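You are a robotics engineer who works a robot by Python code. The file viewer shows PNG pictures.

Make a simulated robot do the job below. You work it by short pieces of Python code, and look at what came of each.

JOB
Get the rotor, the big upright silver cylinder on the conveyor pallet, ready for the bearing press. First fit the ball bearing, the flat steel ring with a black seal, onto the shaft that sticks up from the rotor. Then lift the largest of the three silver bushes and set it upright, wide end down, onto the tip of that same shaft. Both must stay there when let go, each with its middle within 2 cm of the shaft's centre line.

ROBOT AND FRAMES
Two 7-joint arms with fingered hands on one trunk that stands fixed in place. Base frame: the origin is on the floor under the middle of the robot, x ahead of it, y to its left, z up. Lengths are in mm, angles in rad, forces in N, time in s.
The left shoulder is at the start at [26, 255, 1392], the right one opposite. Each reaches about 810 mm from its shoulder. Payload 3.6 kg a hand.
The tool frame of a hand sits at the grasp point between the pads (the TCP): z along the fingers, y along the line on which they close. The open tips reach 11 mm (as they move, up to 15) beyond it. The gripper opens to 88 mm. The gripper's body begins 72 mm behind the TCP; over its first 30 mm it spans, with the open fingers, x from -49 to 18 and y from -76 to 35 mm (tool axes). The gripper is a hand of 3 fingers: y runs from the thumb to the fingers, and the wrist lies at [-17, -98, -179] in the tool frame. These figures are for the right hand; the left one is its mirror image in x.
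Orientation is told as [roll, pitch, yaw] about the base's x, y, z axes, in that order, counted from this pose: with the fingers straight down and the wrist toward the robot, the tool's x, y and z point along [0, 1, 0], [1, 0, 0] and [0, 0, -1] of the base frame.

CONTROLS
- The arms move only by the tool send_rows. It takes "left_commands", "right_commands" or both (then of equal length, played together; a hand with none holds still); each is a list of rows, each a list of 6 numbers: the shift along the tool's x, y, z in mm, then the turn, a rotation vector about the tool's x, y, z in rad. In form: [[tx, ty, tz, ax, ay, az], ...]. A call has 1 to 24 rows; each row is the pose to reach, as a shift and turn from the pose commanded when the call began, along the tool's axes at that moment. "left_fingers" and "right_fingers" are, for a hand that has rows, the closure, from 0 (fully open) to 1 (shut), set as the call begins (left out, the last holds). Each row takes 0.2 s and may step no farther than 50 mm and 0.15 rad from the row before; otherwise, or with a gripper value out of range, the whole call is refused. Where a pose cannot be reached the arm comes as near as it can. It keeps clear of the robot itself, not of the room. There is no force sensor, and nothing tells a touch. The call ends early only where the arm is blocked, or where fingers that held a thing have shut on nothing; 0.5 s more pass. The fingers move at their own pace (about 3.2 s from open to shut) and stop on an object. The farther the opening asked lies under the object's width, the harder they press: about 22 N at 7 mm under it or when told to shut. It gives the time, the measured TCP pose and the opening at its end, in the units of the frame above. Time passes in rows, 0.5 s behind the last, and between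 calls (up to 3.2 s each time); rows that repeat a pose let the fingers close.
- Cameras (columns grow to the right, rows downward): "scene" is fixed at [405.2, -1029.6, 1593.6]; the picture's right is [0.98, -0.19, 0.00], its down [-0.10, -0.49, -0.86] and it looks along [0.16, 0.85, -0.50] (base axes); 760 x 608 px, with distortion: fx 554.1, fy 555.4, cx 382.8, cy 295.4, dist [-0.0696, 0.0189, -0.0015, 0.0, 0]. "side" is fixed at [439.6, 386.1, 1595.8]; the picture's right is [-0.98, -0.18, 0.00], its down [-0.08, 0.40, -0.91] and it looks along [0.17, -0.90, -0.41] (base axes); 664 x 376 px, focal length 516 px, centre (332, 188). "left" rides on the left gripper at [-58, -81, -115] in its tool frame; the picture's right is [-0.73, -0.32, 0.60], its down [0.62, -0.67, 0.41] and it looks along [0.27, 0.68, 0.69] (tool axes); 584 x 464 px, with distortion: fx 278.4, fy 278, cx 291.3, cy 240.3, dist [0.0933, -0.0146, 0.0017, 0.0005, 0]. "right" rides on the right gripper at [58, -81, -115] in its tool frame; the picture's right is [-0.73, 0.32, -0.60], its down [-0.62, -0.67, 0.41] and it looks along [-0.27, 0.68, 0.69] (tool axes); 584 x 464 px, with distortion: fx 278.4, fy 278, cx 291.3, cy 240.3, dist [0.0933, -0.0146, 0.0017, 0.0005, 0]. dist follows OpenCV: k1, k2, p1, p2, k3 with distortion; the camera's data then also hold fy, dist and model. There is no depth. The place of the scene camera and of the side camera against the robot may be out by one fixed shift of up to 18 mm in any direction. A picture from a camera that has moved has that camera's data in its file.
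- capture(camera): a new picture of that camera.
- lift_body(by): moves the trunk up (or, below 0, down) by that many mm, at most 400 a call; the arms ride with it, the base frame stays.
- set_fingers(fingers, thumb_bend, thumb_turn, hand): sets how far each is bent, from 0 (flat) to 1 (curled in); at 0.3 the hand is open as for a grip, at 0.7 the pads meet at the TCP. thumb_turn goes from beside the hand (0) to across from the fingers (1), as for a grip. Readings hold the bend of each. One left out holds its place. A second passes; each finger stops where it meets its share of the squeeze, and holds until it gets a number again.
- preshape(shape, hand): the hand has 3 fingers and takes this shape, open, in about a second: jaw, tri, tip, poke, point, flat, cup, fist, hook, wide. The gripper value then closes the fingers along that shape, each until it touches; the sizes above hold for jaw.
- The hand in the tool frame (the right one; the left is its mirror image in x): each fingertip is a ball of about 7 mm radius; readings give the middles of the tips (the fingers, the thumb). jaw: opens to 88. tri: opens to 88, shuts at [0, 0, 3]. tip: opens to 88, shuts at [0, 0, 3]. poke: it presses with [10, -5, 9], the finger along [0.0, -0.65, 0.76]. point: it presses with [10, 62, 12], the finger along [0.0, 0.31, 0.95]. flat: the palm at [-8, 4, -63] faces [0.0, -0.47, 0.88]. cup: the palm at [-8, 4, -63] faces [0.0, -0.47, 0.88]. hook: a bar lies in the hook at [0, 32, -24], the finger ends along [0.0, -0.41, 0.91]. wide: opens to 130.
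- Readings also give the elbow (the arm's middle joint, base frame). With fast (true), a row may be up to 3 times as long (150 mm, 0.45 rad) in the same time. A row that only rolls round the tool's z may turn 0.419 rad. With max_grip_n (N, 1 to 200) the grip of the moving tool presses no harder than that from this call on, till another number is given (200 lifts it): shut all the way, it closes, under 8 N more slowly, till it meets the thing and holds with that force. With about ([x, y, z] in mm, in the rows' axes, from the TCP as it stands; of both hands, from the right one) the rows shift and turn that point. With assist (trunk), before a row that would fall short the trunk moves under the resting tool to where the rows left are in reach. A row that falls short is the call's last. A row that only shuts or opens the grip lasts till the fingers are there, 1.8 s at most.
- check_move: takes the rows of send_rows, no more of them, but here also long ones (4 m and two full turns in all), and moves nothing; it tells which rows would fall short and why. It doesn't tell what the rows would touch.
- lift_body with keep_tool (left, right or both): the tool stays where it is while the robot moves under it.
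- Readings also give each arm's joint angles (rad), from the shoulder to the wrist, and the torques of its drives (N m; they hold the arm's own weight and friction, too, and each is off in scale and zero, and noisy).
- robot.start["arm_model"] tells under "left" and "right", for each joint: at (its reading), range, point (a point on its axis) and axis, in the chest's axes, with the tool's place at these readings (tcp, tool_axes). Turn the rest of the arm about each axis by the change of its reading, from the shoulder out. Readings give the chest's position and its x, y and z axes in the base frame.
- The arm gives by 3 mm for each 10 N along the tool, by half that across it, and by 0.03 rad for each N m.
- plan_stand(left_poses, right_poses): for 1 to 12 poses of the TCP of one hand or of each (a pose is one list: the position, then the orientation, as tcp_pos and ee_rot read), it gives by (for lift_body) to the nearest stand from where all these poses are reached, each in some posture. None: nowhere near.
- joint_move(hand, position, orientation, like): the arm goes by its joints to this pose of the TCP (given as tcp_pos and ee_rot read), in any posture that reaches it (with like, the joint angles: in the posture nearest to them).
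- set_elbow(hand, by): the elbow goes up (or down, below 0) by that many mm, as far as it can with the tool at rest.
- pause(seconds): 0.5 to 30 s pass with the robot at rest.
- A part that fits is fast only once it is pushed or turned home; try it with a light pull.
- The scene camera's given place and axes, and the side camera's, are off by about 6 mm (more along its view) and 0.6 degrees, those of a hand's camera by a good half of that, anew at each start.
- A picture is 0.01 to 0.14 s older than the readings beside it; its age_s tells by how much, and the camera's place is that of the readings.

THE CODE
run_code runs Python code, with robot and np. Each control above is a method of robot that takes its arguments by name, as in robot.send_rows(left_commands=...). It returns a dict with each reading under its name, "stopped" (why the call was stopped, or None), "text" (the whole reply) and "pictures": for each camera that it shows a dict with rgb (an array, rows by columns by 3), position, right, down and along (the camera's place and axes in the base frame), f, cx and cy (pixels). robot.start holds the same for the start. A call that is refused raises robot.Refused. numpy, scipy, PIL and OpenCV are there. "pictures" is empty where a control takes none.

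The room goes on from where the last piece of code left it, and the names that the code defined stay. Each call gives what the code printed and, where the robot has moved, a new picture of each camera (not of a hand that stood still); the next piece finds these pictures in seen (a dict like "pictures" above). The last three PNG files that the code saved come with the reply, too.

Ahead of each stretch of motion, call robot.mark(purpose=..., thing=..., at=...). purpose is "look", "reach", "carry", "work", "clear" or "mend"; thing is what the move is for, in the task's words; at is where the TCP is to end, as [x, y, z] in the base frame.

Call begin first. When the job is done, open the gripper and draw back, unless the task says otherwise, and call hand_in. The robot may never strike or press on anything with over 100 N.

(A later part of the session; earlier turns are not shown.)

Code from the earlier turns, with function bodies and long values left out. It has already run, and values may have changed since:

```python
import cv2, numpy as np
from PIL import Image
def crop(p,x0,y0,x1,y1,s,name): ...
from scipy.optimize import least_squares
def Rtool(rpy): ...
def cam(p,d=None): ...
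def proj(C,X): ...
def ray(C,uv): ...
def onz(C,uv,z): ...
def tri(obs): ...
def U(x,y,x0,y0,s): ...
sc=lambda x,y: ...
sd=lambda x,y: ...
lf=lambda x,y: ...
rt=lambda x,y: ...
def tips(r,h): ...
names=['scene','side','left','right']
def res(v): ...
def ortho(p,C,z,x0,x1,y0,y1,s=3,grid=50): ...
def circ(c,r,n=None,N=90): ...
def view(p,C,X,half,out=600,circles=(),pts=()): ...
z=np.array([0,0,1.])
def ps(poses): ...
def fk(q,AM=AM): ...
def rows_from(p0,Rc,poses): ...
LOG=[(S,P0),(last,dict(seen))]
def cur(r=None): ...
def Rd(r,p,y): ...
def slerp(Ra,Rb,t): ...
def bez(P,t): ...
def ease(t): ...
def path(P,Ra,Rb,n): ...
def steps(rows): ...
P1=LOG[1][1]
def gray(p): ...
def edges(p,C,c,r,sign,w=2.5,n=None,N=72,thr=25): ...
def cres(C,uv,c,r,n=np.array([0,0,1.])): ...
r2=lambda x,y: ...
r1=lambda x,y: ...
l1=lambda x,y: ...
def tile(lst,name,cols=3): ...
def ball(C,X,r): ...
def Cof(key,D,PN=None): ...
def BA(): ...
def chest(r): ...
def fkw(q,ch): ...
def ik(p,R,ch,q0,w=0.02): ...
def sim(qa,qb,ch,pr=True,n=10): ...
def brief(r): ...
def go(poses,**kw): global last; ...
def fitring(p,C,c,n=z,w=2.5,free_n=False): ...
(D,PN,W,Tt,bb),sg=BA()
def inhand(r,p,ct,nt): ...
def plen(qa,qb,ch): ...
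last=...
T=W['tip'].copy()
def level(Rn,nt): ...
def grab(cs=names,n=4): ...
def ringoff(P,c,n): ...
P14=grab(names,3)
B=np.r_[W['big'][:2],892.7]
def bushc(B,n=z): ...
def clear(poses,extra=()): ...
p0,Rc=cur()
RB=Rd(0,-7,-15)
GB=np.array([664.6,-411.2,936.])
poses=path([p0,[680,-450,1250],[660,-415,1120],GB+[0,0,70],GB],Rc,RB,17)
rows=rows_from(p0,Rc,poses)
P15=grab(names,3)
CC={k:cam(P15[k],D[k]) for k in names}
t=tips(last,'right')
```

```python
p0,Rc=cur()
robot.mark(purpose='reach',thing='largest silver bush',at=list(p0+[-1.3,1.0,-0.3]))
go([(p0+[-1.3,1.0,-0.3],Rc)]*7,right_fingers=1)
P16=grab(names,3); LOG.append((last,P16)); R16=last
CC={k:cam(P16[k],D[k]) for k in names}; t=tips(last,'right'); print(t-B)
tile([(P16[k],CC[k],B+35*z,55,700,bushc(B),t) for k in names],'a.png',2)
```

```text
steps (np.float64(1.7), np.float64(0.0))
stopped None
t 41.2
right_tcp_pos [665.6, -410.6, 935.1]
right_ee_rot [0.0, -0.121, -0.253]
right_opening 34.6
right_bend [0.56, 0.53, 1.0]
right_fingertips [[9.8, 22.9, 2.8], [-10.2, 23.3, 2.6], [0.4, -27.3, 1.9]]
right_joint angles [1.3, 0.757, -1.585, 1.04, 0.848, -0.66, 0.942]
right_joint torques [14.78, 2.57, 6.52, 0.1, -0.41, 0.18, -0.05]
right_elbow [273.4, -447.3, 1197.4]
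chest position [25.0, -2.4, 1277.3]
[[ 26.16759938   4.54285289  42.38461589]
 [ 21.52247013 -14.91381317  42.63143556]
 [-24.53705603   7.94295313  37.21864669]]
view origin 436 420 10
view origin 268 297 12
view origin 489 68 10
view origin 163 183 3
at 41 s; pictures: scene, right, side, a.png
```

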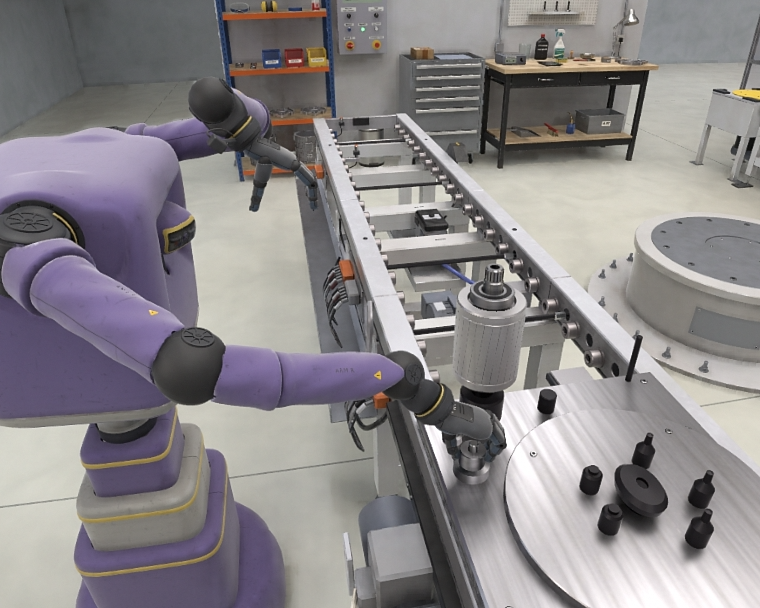

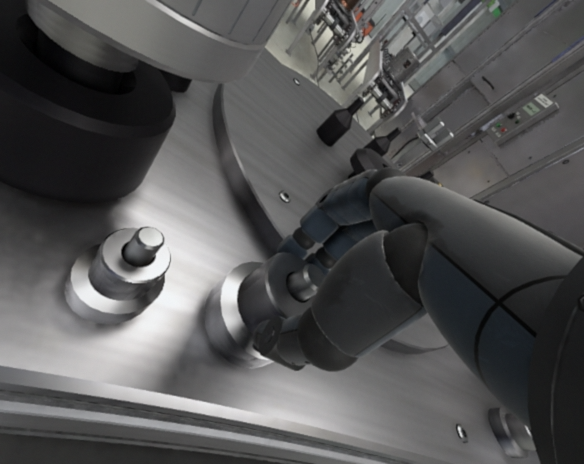

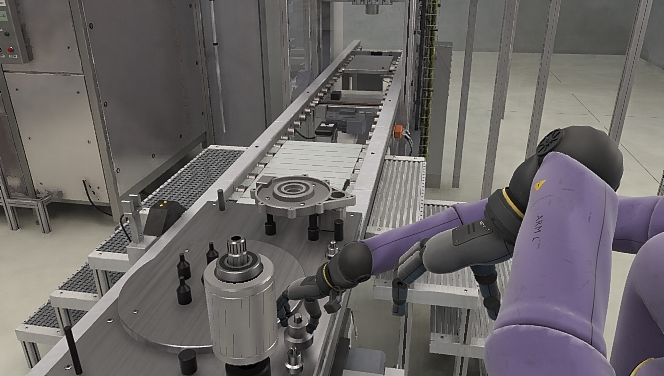

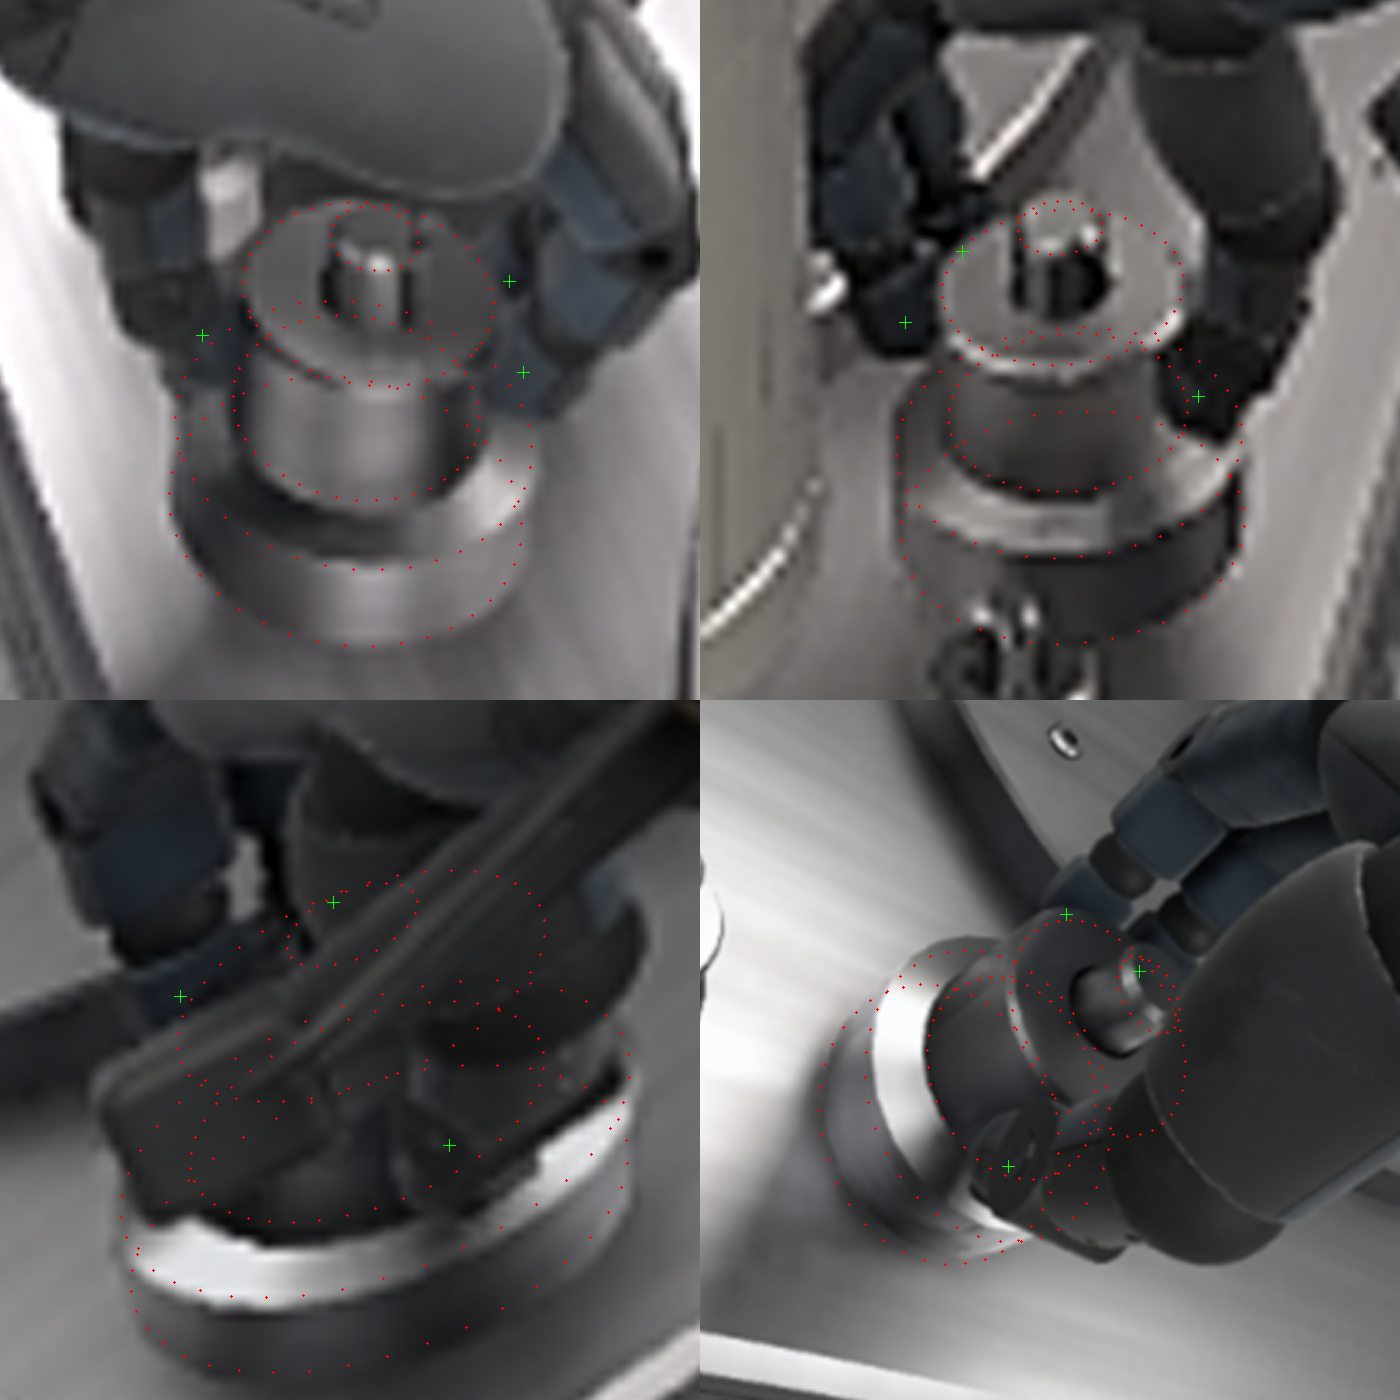

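```python
p0,Rc=cur(); bt=Rc.T@(np.array([665.3,-411.3,892.7])-p0); bn=Rc.T@z
robot.mark(purpose='carry',thing='largest silver bush',at=[726,-281,1241])
go(path([p0,p0+[0,-1,50]],Rc,Rc,4))
P17=grab(names,3); LOG.append((last,P17))
p0,Rc=cur(); b=p0+Rc@bt; n=Rc@bn
CC={k:cam(P17[k],D[k]) for k in names}
tile([(P17[k],CC[k],b+35*z,55,600,bushc(b,n)) for k in ('scene','side','right')],'a.png',3)
Image.fromarray(cv2.resize(np.hstack([P16['right']['rgb'][210:390,190:350],P17['right']['rgb'][210:390,190:350]]),None,fx=4,fy=4,interpolation=cv2.INTER_CUBIC)).save('b.png')
```

```text
steps (np.float64(15.3), np.float64(0.0))
stopped stopped in row 4 (right hand): the held thing left the tool; the commanded pose is now the measured one
t 42.5
right_tcp_pos [666.4, -409.9, 986.7]
right_ee_rot [0.0, -0.123, -0.253]
right_opening 12.8
right_bend [0.72, 0.79, 1.0]
right_fingertips [[9.2, 5.5, 0.2], [-9.6, 6.0, 0.5], [0.8, -2.4, -3.6]]
right_joint angles [1.375, 0.815, -1.55, 1.147, 0.887, -0.768, 0.901]
right_joint torques [13.94, 2.19, 6.56, 0.78, -0.51, 0.15, 0.07]
right_elbow [268.5, -457.9, 1220.5]
chest position [25.4, -2.4, 1277.4]
view origin 438 394 8
view origin 266 275 10
view origin 179 196 3
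at 43 s; pictures: scene, right, side, a.png, b.png
```

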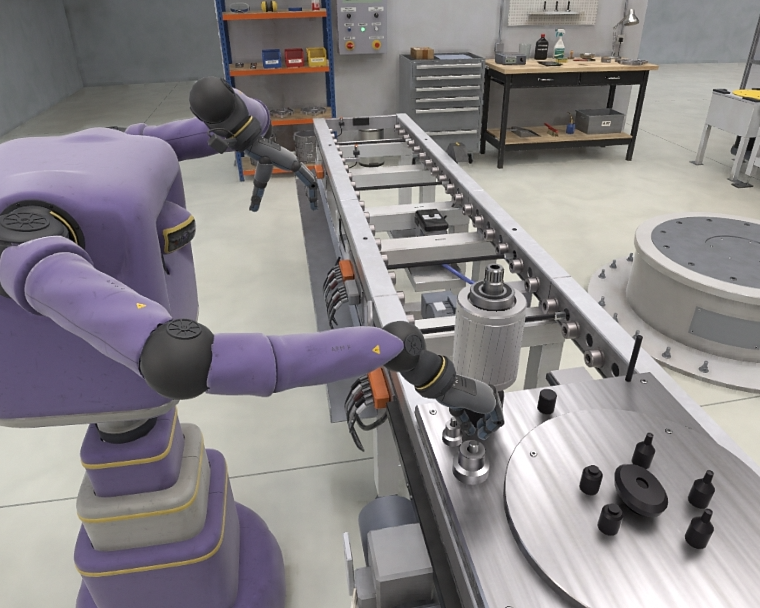

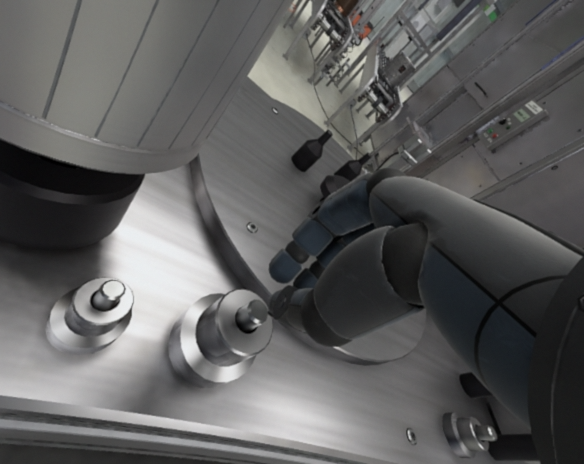

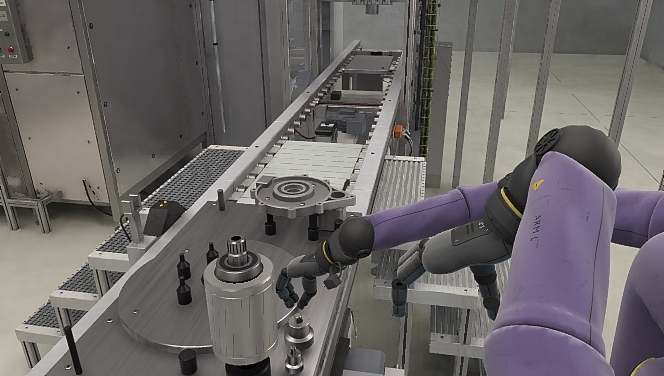

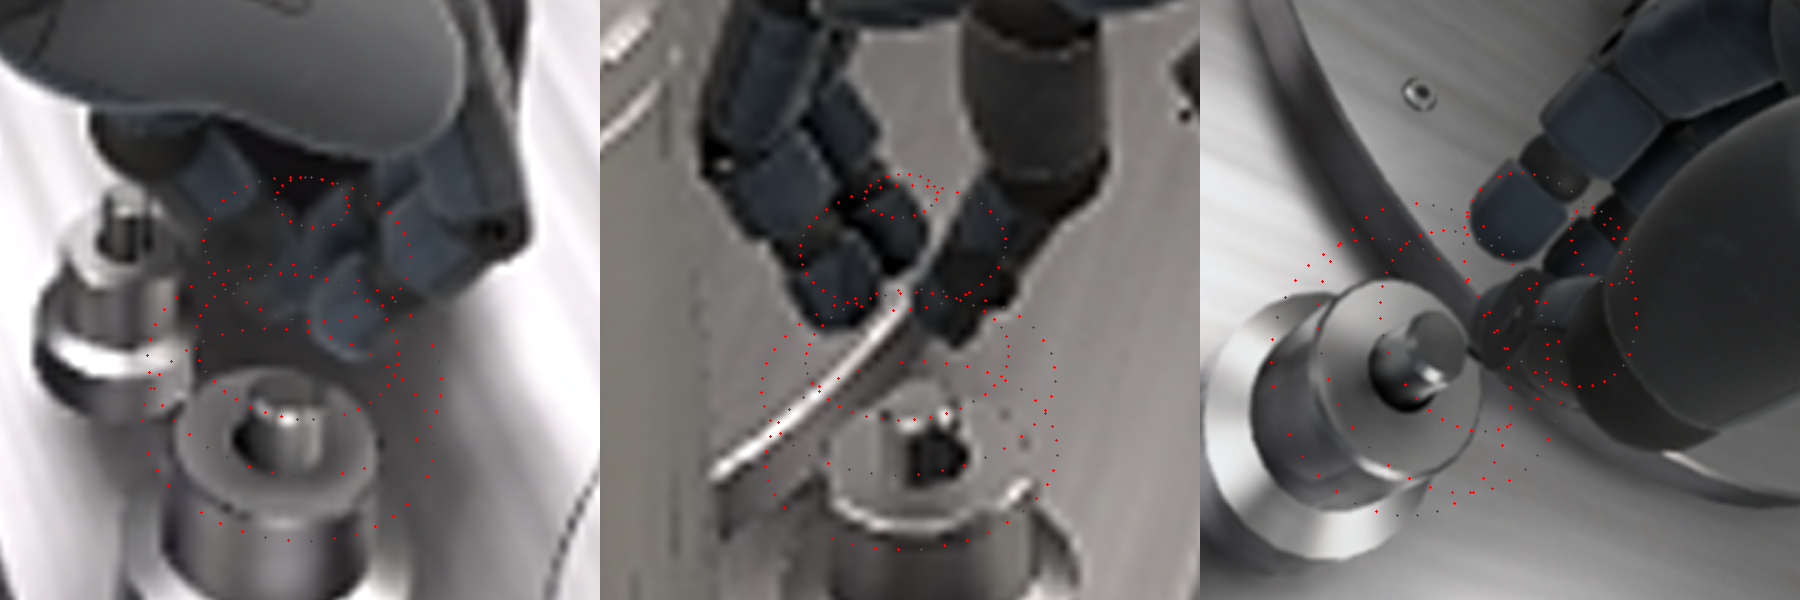

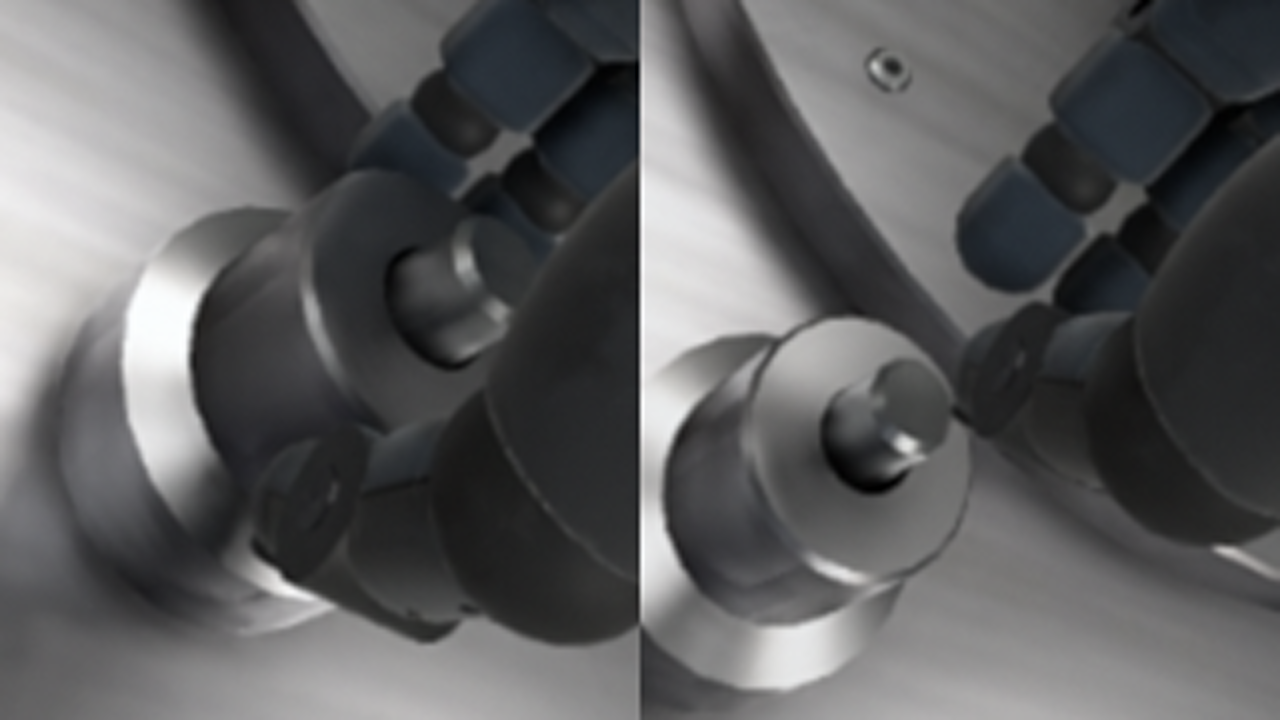

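```python
print(last['text'])
lst=[]
for P in (P15,P16,P17):
    lst.append((P['right'],cam(P['right'],D['right']),B+50*z,26,600))
for P in (P15,P16,P17):
    lst.append((P['scene'],cam(P['scene'],D['scene']),B+35*z,36,600,bushc(B)))
tile(lst,'a.png',3)
Sm=W['small']
tile([(P15['right'],cam(P15['right'],D['right']),Sm-15*z,30,600),(P1['left'],cam(P1['left'],D['left']),B+35*z,40,600),(P14['left'],cam(P14['left'],D['left']),B+35*z,40,600)],'b.png',3)
```

```text
t: 42.5
left_tcp_pos: [407.5, -83.0, 1255.2]
left_ee_rot: [0.003, 0.002, 0.0]
left_opening: 87.6
left_shape: jaw
left_bend: [0.3, 0.3, 0.97]
left_fingertips: [[-9.6, 51.3, 2.6], [10.1, 50.8, 2.8], [0.3, -50.8, 1.2]]
left_joint angles: [1.754, -0.086, -1.173, 1.684, 1.056, -2.016, 1.545]
left_joint torques: [11.88, -0.59, 7.38, 0.17, -0.26, 0.05, 0.02]
left_elbow: [343.9, 200.3, 1327.6]
right_tcp_pos: [666.4, -409.9, 986.7]
right_ee_rot: [0.0, -0.123, -0.253]
right_opening: 12.8
right_shape: jaw
right_bend: [0.72, 0.79, 1.0]
right_fingertips: [[9.2, 5.5, 0.2], [-9.6, 6.0, 0.5], [0.8, -2.4, -3.6]]
right_joint angles: [1.375, 0.815, -1.55, 1.147, 0.887, -0.768, 0.901]
right_joint torques: [13.94, 2.19, 6.56, 0.78, -0.51, 0.15, 0.07]
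right_elbow: [268.5, -457.9, 1220.5]
right joints allow a turn about the tool's z of: [1.222, -0.349]
trunk travel left (down, up): [-419.0, 338.0]
chest position: [25.4, -2.4, 1277.4]
chest axes: [[0.9984, 0.0001, -0.0573], [0.0, 1.0, 0.0014], [0.0573, -0.0014, 0.9984]]
stopped in row 4 (right hand): the held thing left the tool; the commanded pose is now the measured one
view origin 246 240 6
view origin 247 239 6
view origin 203 279 7
view origin 448 432 13
view origin 448 432 13
view origin 448 432 13
view origin 56 186 4
view origin 489 -18 10
view origin 499 78 12
at 43 s; pictures: a.png, b.png
```

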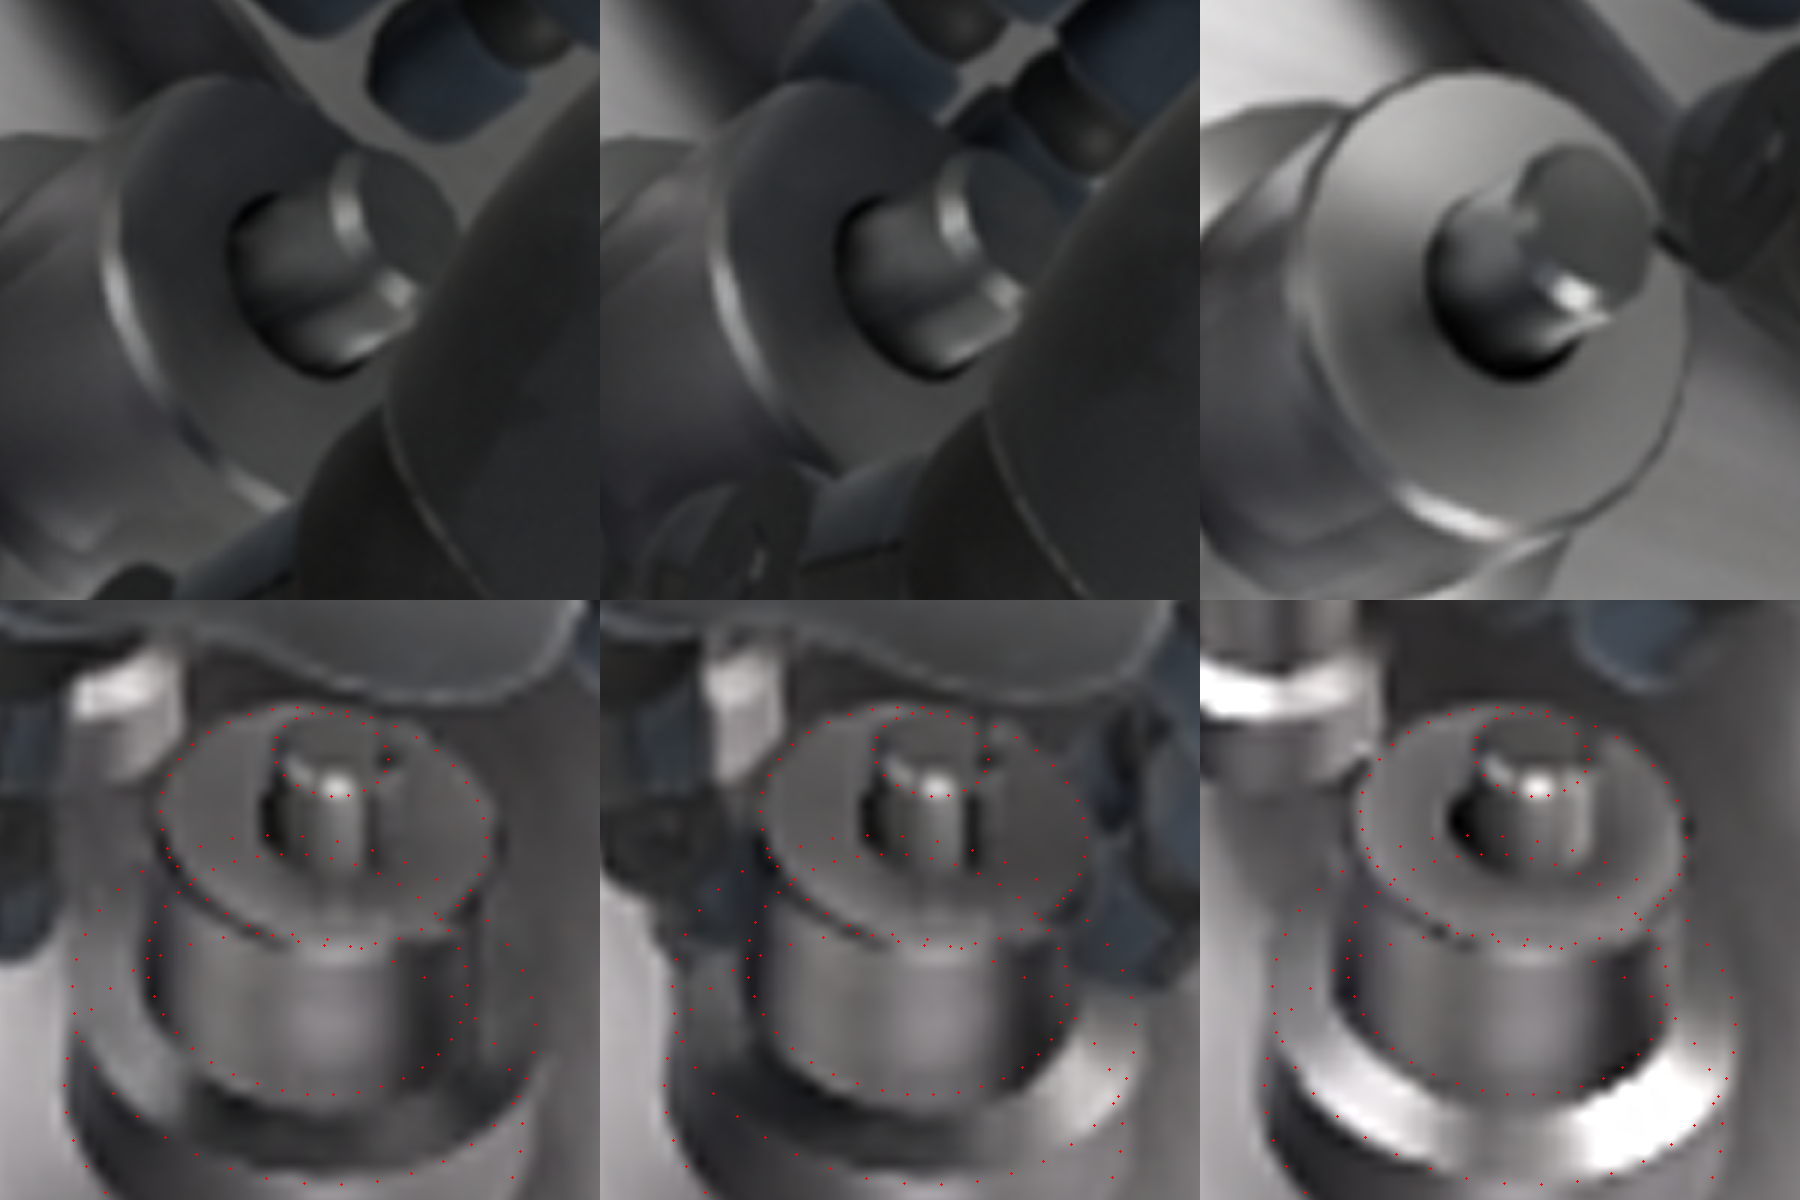

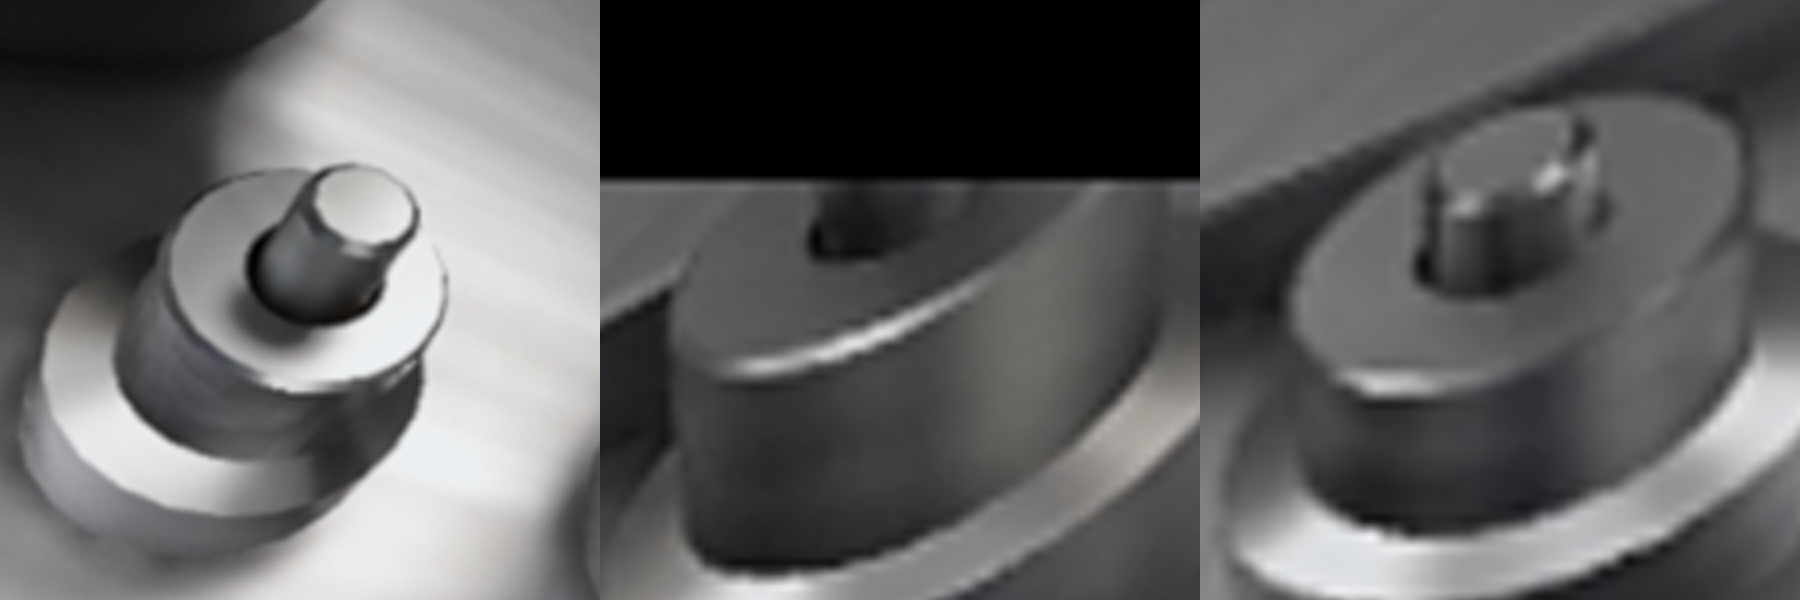

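```python
Cr=cam(P17['right'],D['right'])
u=lambda x,y:U(x-1200,y,203,279,7)
for nm,pts,zz in (('bush top',[(1307,230),(1350,120),(1460,71),(1580,120),(1687,320),(1660,465),(1550,527),(1420,490),(1330,380)],892.7+49.5),('peg top',[(1513,190),(1565,145),(1630,180),(1651,235),(1615,291),(1555,278)],892.7+62.3)):
    uv=np.array([u(*p) for p in pts]); s_=least_squares(lambda v:cres(Cr,uv,np.r_[v[:2],zz],v[2]),[665,-411,10]); print(nm,s_.x.round(2),s_.fun.round(1))
p0,Rc=cur(); RB=Rd(0,-4,-14.5)
print(robot.check_move(right_commands=rows_from(p0,Rc,[(np.array([665,-411,927]),RB),(GB+[0,0,200],RB),(np.array([680,-380,1262]),RB),(np.array([727,-281,1252]),RB),(np.array([727,-281,1200]),RB)]))['text'])
```

```text
bush top [ 666.07 -412.64   20.66] [ 0.1 -1.  -0.4  1.3  0.7 -1.3 -0.2  0.6  0.6]
peg top [ 667.74 -411.66    6.93] [-0.7  0.4  0.2 -0.5  0.1  0.4]
every row is in reach
right fingertips at the last pose, as now bent (base frame): [[739.0, -275.0, 1197.0], [734.0, -294.0, 1197.0], [717.0, -279.0, 1197.0]]
at 43 s; pictures: scene, side
```

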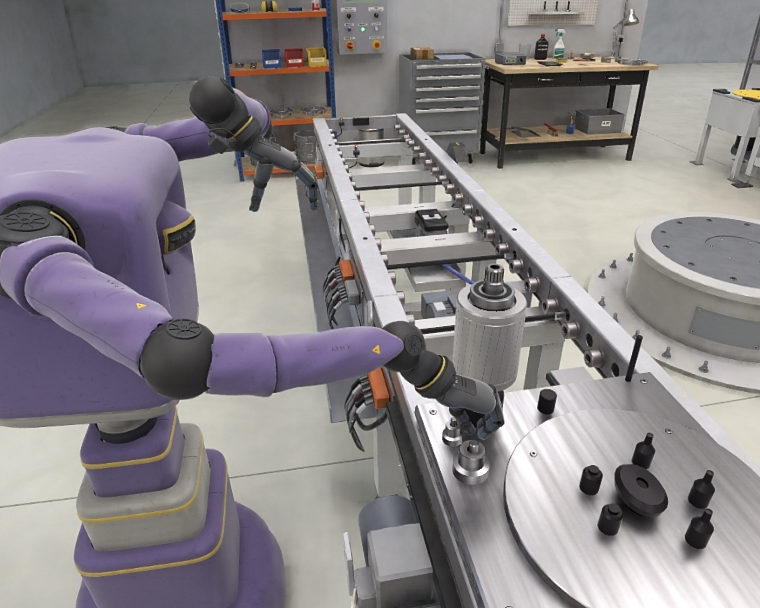

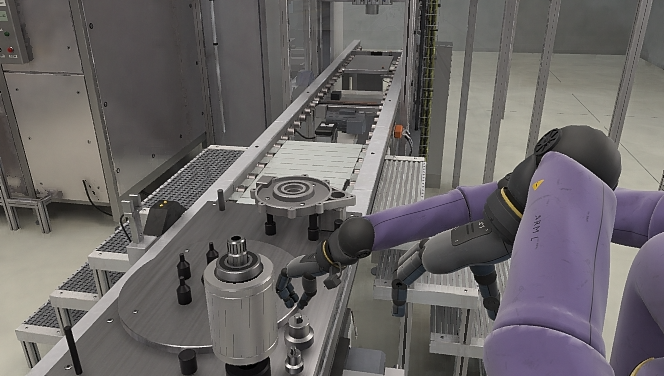

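```python
p0,Rc=cur(); GB=np.array([664.3,-411.2,927.5])
robot.mark(purpose='mend',thing='largest silver bush',at=list(GB))
zs=[986,984.5,982.5,980,977,973.5,969.5,964.5,958,949,939,931,927.5]
poses=[(np.r_[p0[:2]+(GB[:2]-p0[:2])*min(1,(i+1)/8),zz],slerp(Rc,RB,min(1,(i+1)/8))) for i,zz in enumerate(zs)]
go(poses,right_fingers=0.27)
P18=grab(names,3); LOG.append((last,P18))
CC={k:cam(P18[k],D[k]) for k in names}; t=tips(last,'right'); print(t-B)
tile([(P18[k],CC[k],B+35*z,55,600,bushc(B),t) for k in ('scene','side','right')],'a.png',3)
```

```text
steps (np.float64(10.0), np.float64(0.007))
stopped None
t 45.6
right_tcp_pos [664.5, -412.3, 926.7]
right_ee_rot [0.002, -0.066, -0.251]
right_opening 63.8
right_bend [0.41, 0.42, 0.99]
right_fingertips [[10.4, 38.3, 3.8], [-9.5, 39.1, 3.5], [0.4, -39.8, 1.4]]
right_joint angles [1.281, 0.728, -1.541, 0.969, 0.942, -0.682, 0.82]
right_joint torques [14.5, 2.13, 6.1, 0.57, -0.33, 0.23, 0.0]
right_elbow [279.2, -440.2, 1192.9]
chest position [25.0, -2.3, 1277.4]
[[ 40.12392957  -0.34281372  32.7550009 ]
 [ 35.93779423 -19.81378392  33.06739549]
 [-38.00102049   9.36057502  29.97895579]]
view origin 434 418 8
view origin 270 299 11
view origin 188 192 3
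at 46 s; pictures: scene, right, side, a.png
```

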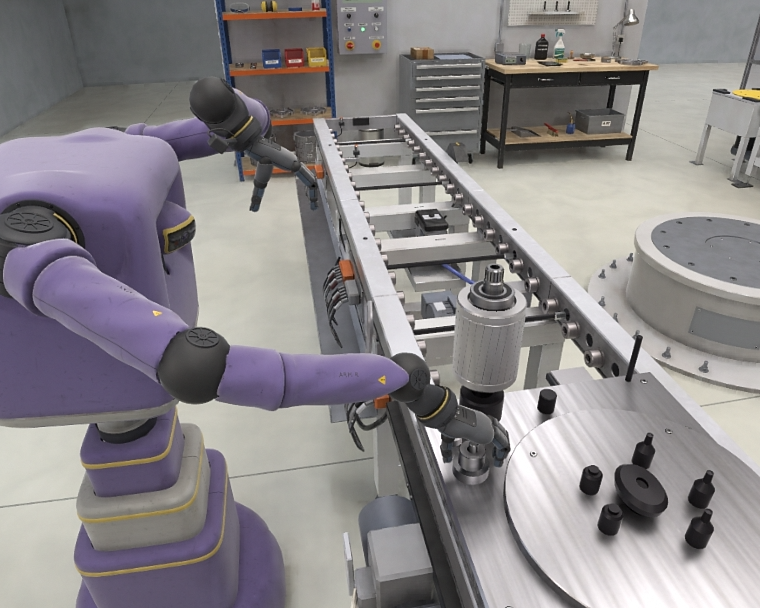

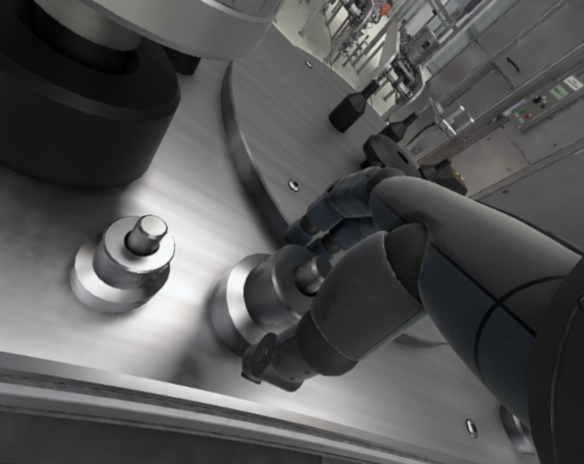

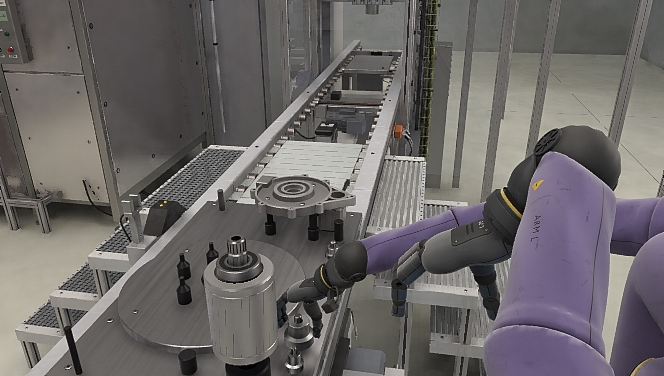

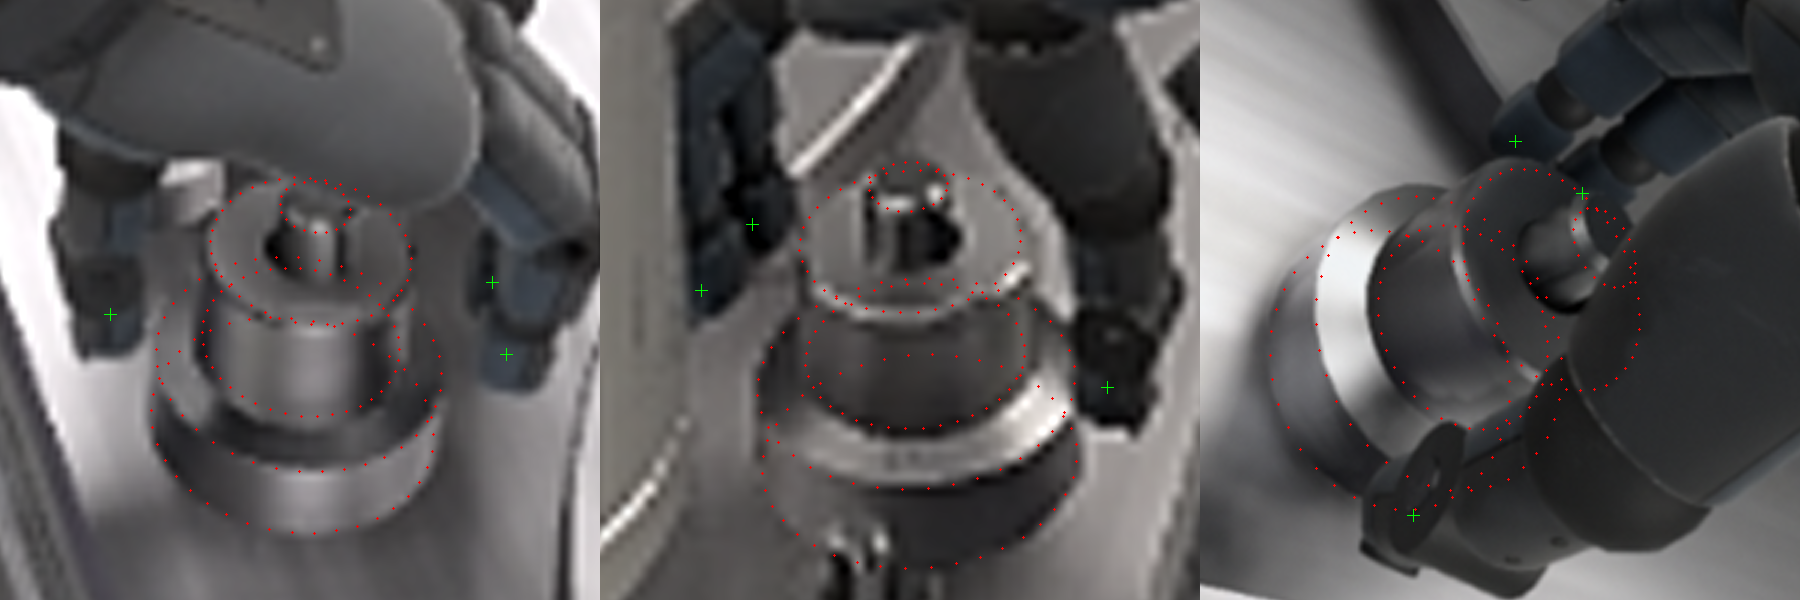

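```python
p0,Rc=cur()
robot.mark(purpose='mend',thing='largest silver bush',at=list(p0+[0,0.6,0]))
go([(p0+[0,0.6,0],Rc)]*11,right_fingers=1,max_grip_n=35)
P19=grab(names,3); LOG.append((last,P19)); R19=last
CC={k:cam(P19[k],D[k]) for k in names}; t=tips(last,'right'); print(t-B)
tile([(P19[k],CC[k],B+35*z,55,600,bushc(B),t) for k in ('scene','side','right')],'a.png',3)
```

```text
steps (np.float64(0.6), np.float64(0.0))
stopped None
t 50.0
right_tcp_pos [664.8, -410.7, 928.3]
right_ee_rot [0.002, -0.064, -0.252]
right_opening 31.3
right_bend [0.56, 0.59, 1.0]
right_fingertips [[9.6, 23.1, 3.6], [-9.9, 22.8, 4.2], [0.2, -26.6, 2.2]]
right_joint angles [1.281, 0.728, -1.541, 0.97, 0.942, -0.684, 0.822]
right_joint torques [14.11, 3.58, 5.13, -0.56, -0.39, -0.09, -0.07]
right_elbow [279.2, -440.2, 1192.9]
chest position [25.2, -2.1, 1277.4]
[[ 25.52030869   4.22825444  33.5039291 ]
 [ 20.40810982 -14.59019222  32.84705165]
 [-24.94146111   7.51137093  31.70366957]]
view origin 434 418 8
view origin 270 299 11
view origin 187 192 3
at 50 s; pictures: scene, right, side, a.png
```

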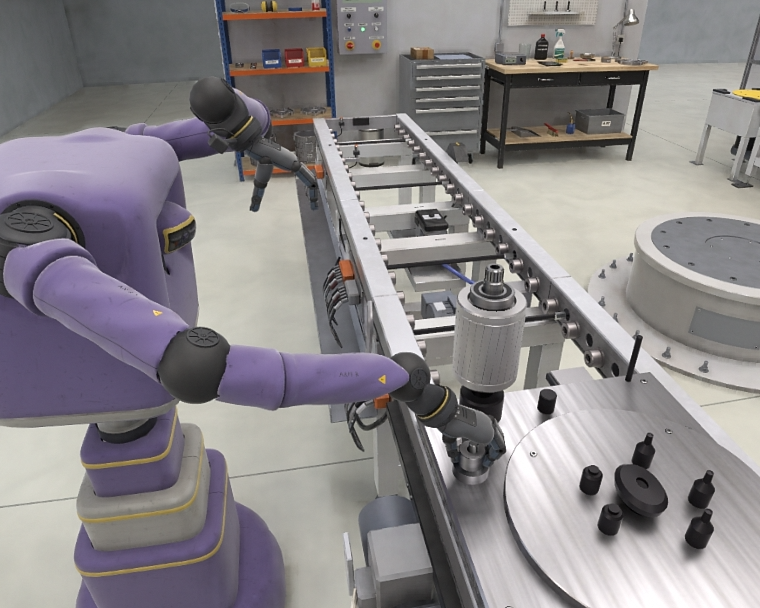

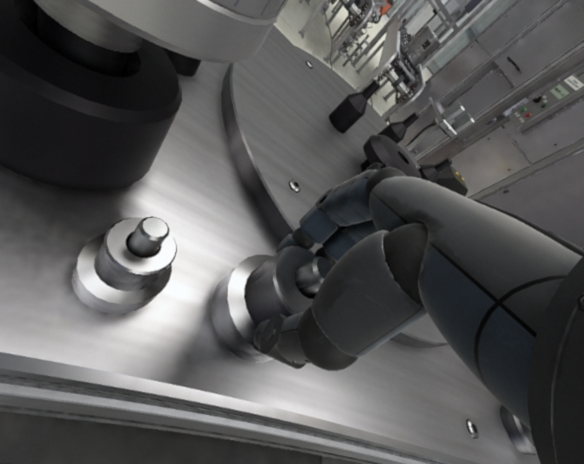

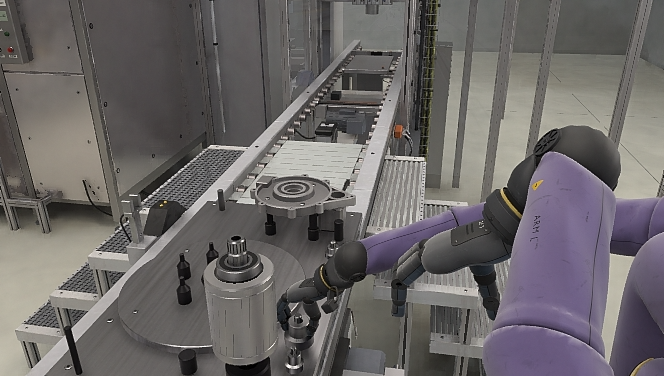

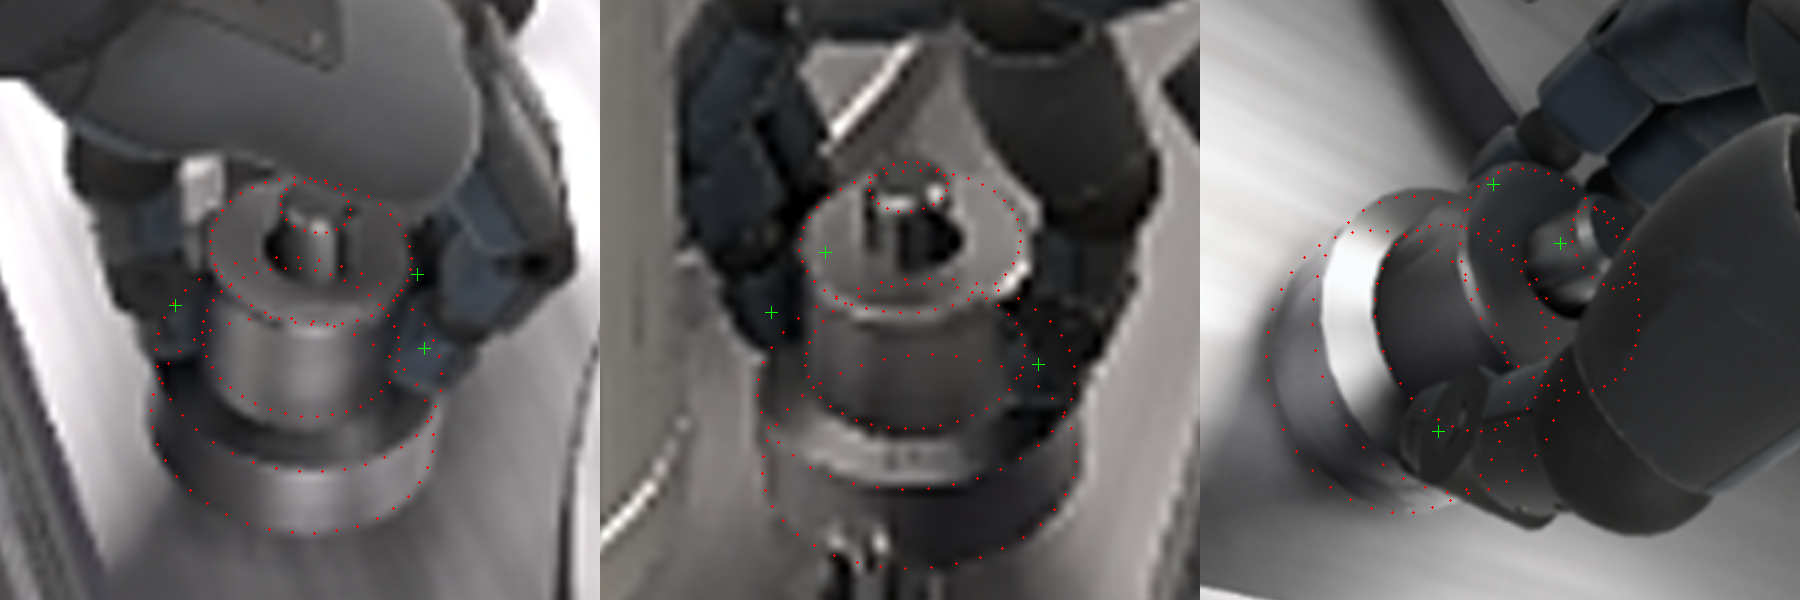

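```python
p0,Rc=cur(); bt=Rc.T@(np.array([664.0,-411.4,892.7])-p0); bn=Rc.T@z; pG=p0.copy()
robot.mark(purpose='carry',thing='largest silver bush',at=[726,-281,1235])
go([(p0+[dx,-0.2*dx,dz],Rc) for dx,dz in ((0.3,1.2),(0.7,3),(1,5),(1,7),(1,9))])
def look3():
    P=grab(names,3); LOG.append((last,P))
    p0,Rc=cur(); b=p0+Rc@bt; n=Rc@bn; print('bush base by hand',b.round(1))
    tile([(P[k],cam(P[k],D[k]),b+30*z,55,600,bushc(b,n)) for k in ('scene','side','right')],'a.png',3)
    Image.fromarray(cv2.resize(np.hstack([P19['right']['rgb'][210:390,190:350],P['right']['rgb'][210:390,190:350]]),None,fx=4,fy=4,interpolation=cv2.INTER_CUBIC)).save('b.png')
    return P
P20=look3()
```

```text
steps (np.float64(2.0), np.float64(0.0))
stopped None
t 51.4
right_tcp_pos [666.0, -411.5, 934.1]
right_ee_rot [0.001, -0.064, -0.251]
right_opening 29.9
right_bend [0.56, 0.59, 1.0]
right_fingertips [[9.6, 23.1, 3.6], [-9.9, 22.8, 4.2], [-0.7, -26.7, 3.5]]
right_joint angles [1.292, 0.738, -1.538, 0.991, 0.939, -0.702, 0.824]
right_joint torques [18.82, 3.1, 9.07, 0.57, -0.61, 0.51, 0.06]
right_elbow [277.0, -442.6, 1194.4]
chest position [25.2, -1.0, 1277.7]
bush base by hand [ 665.2 -412.2  898.5]
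view origin 435 418 8
view origin 270 298 11
view origin 182 194 3
at 51 s; pictures: scene, right, side, a.png, b.png
```

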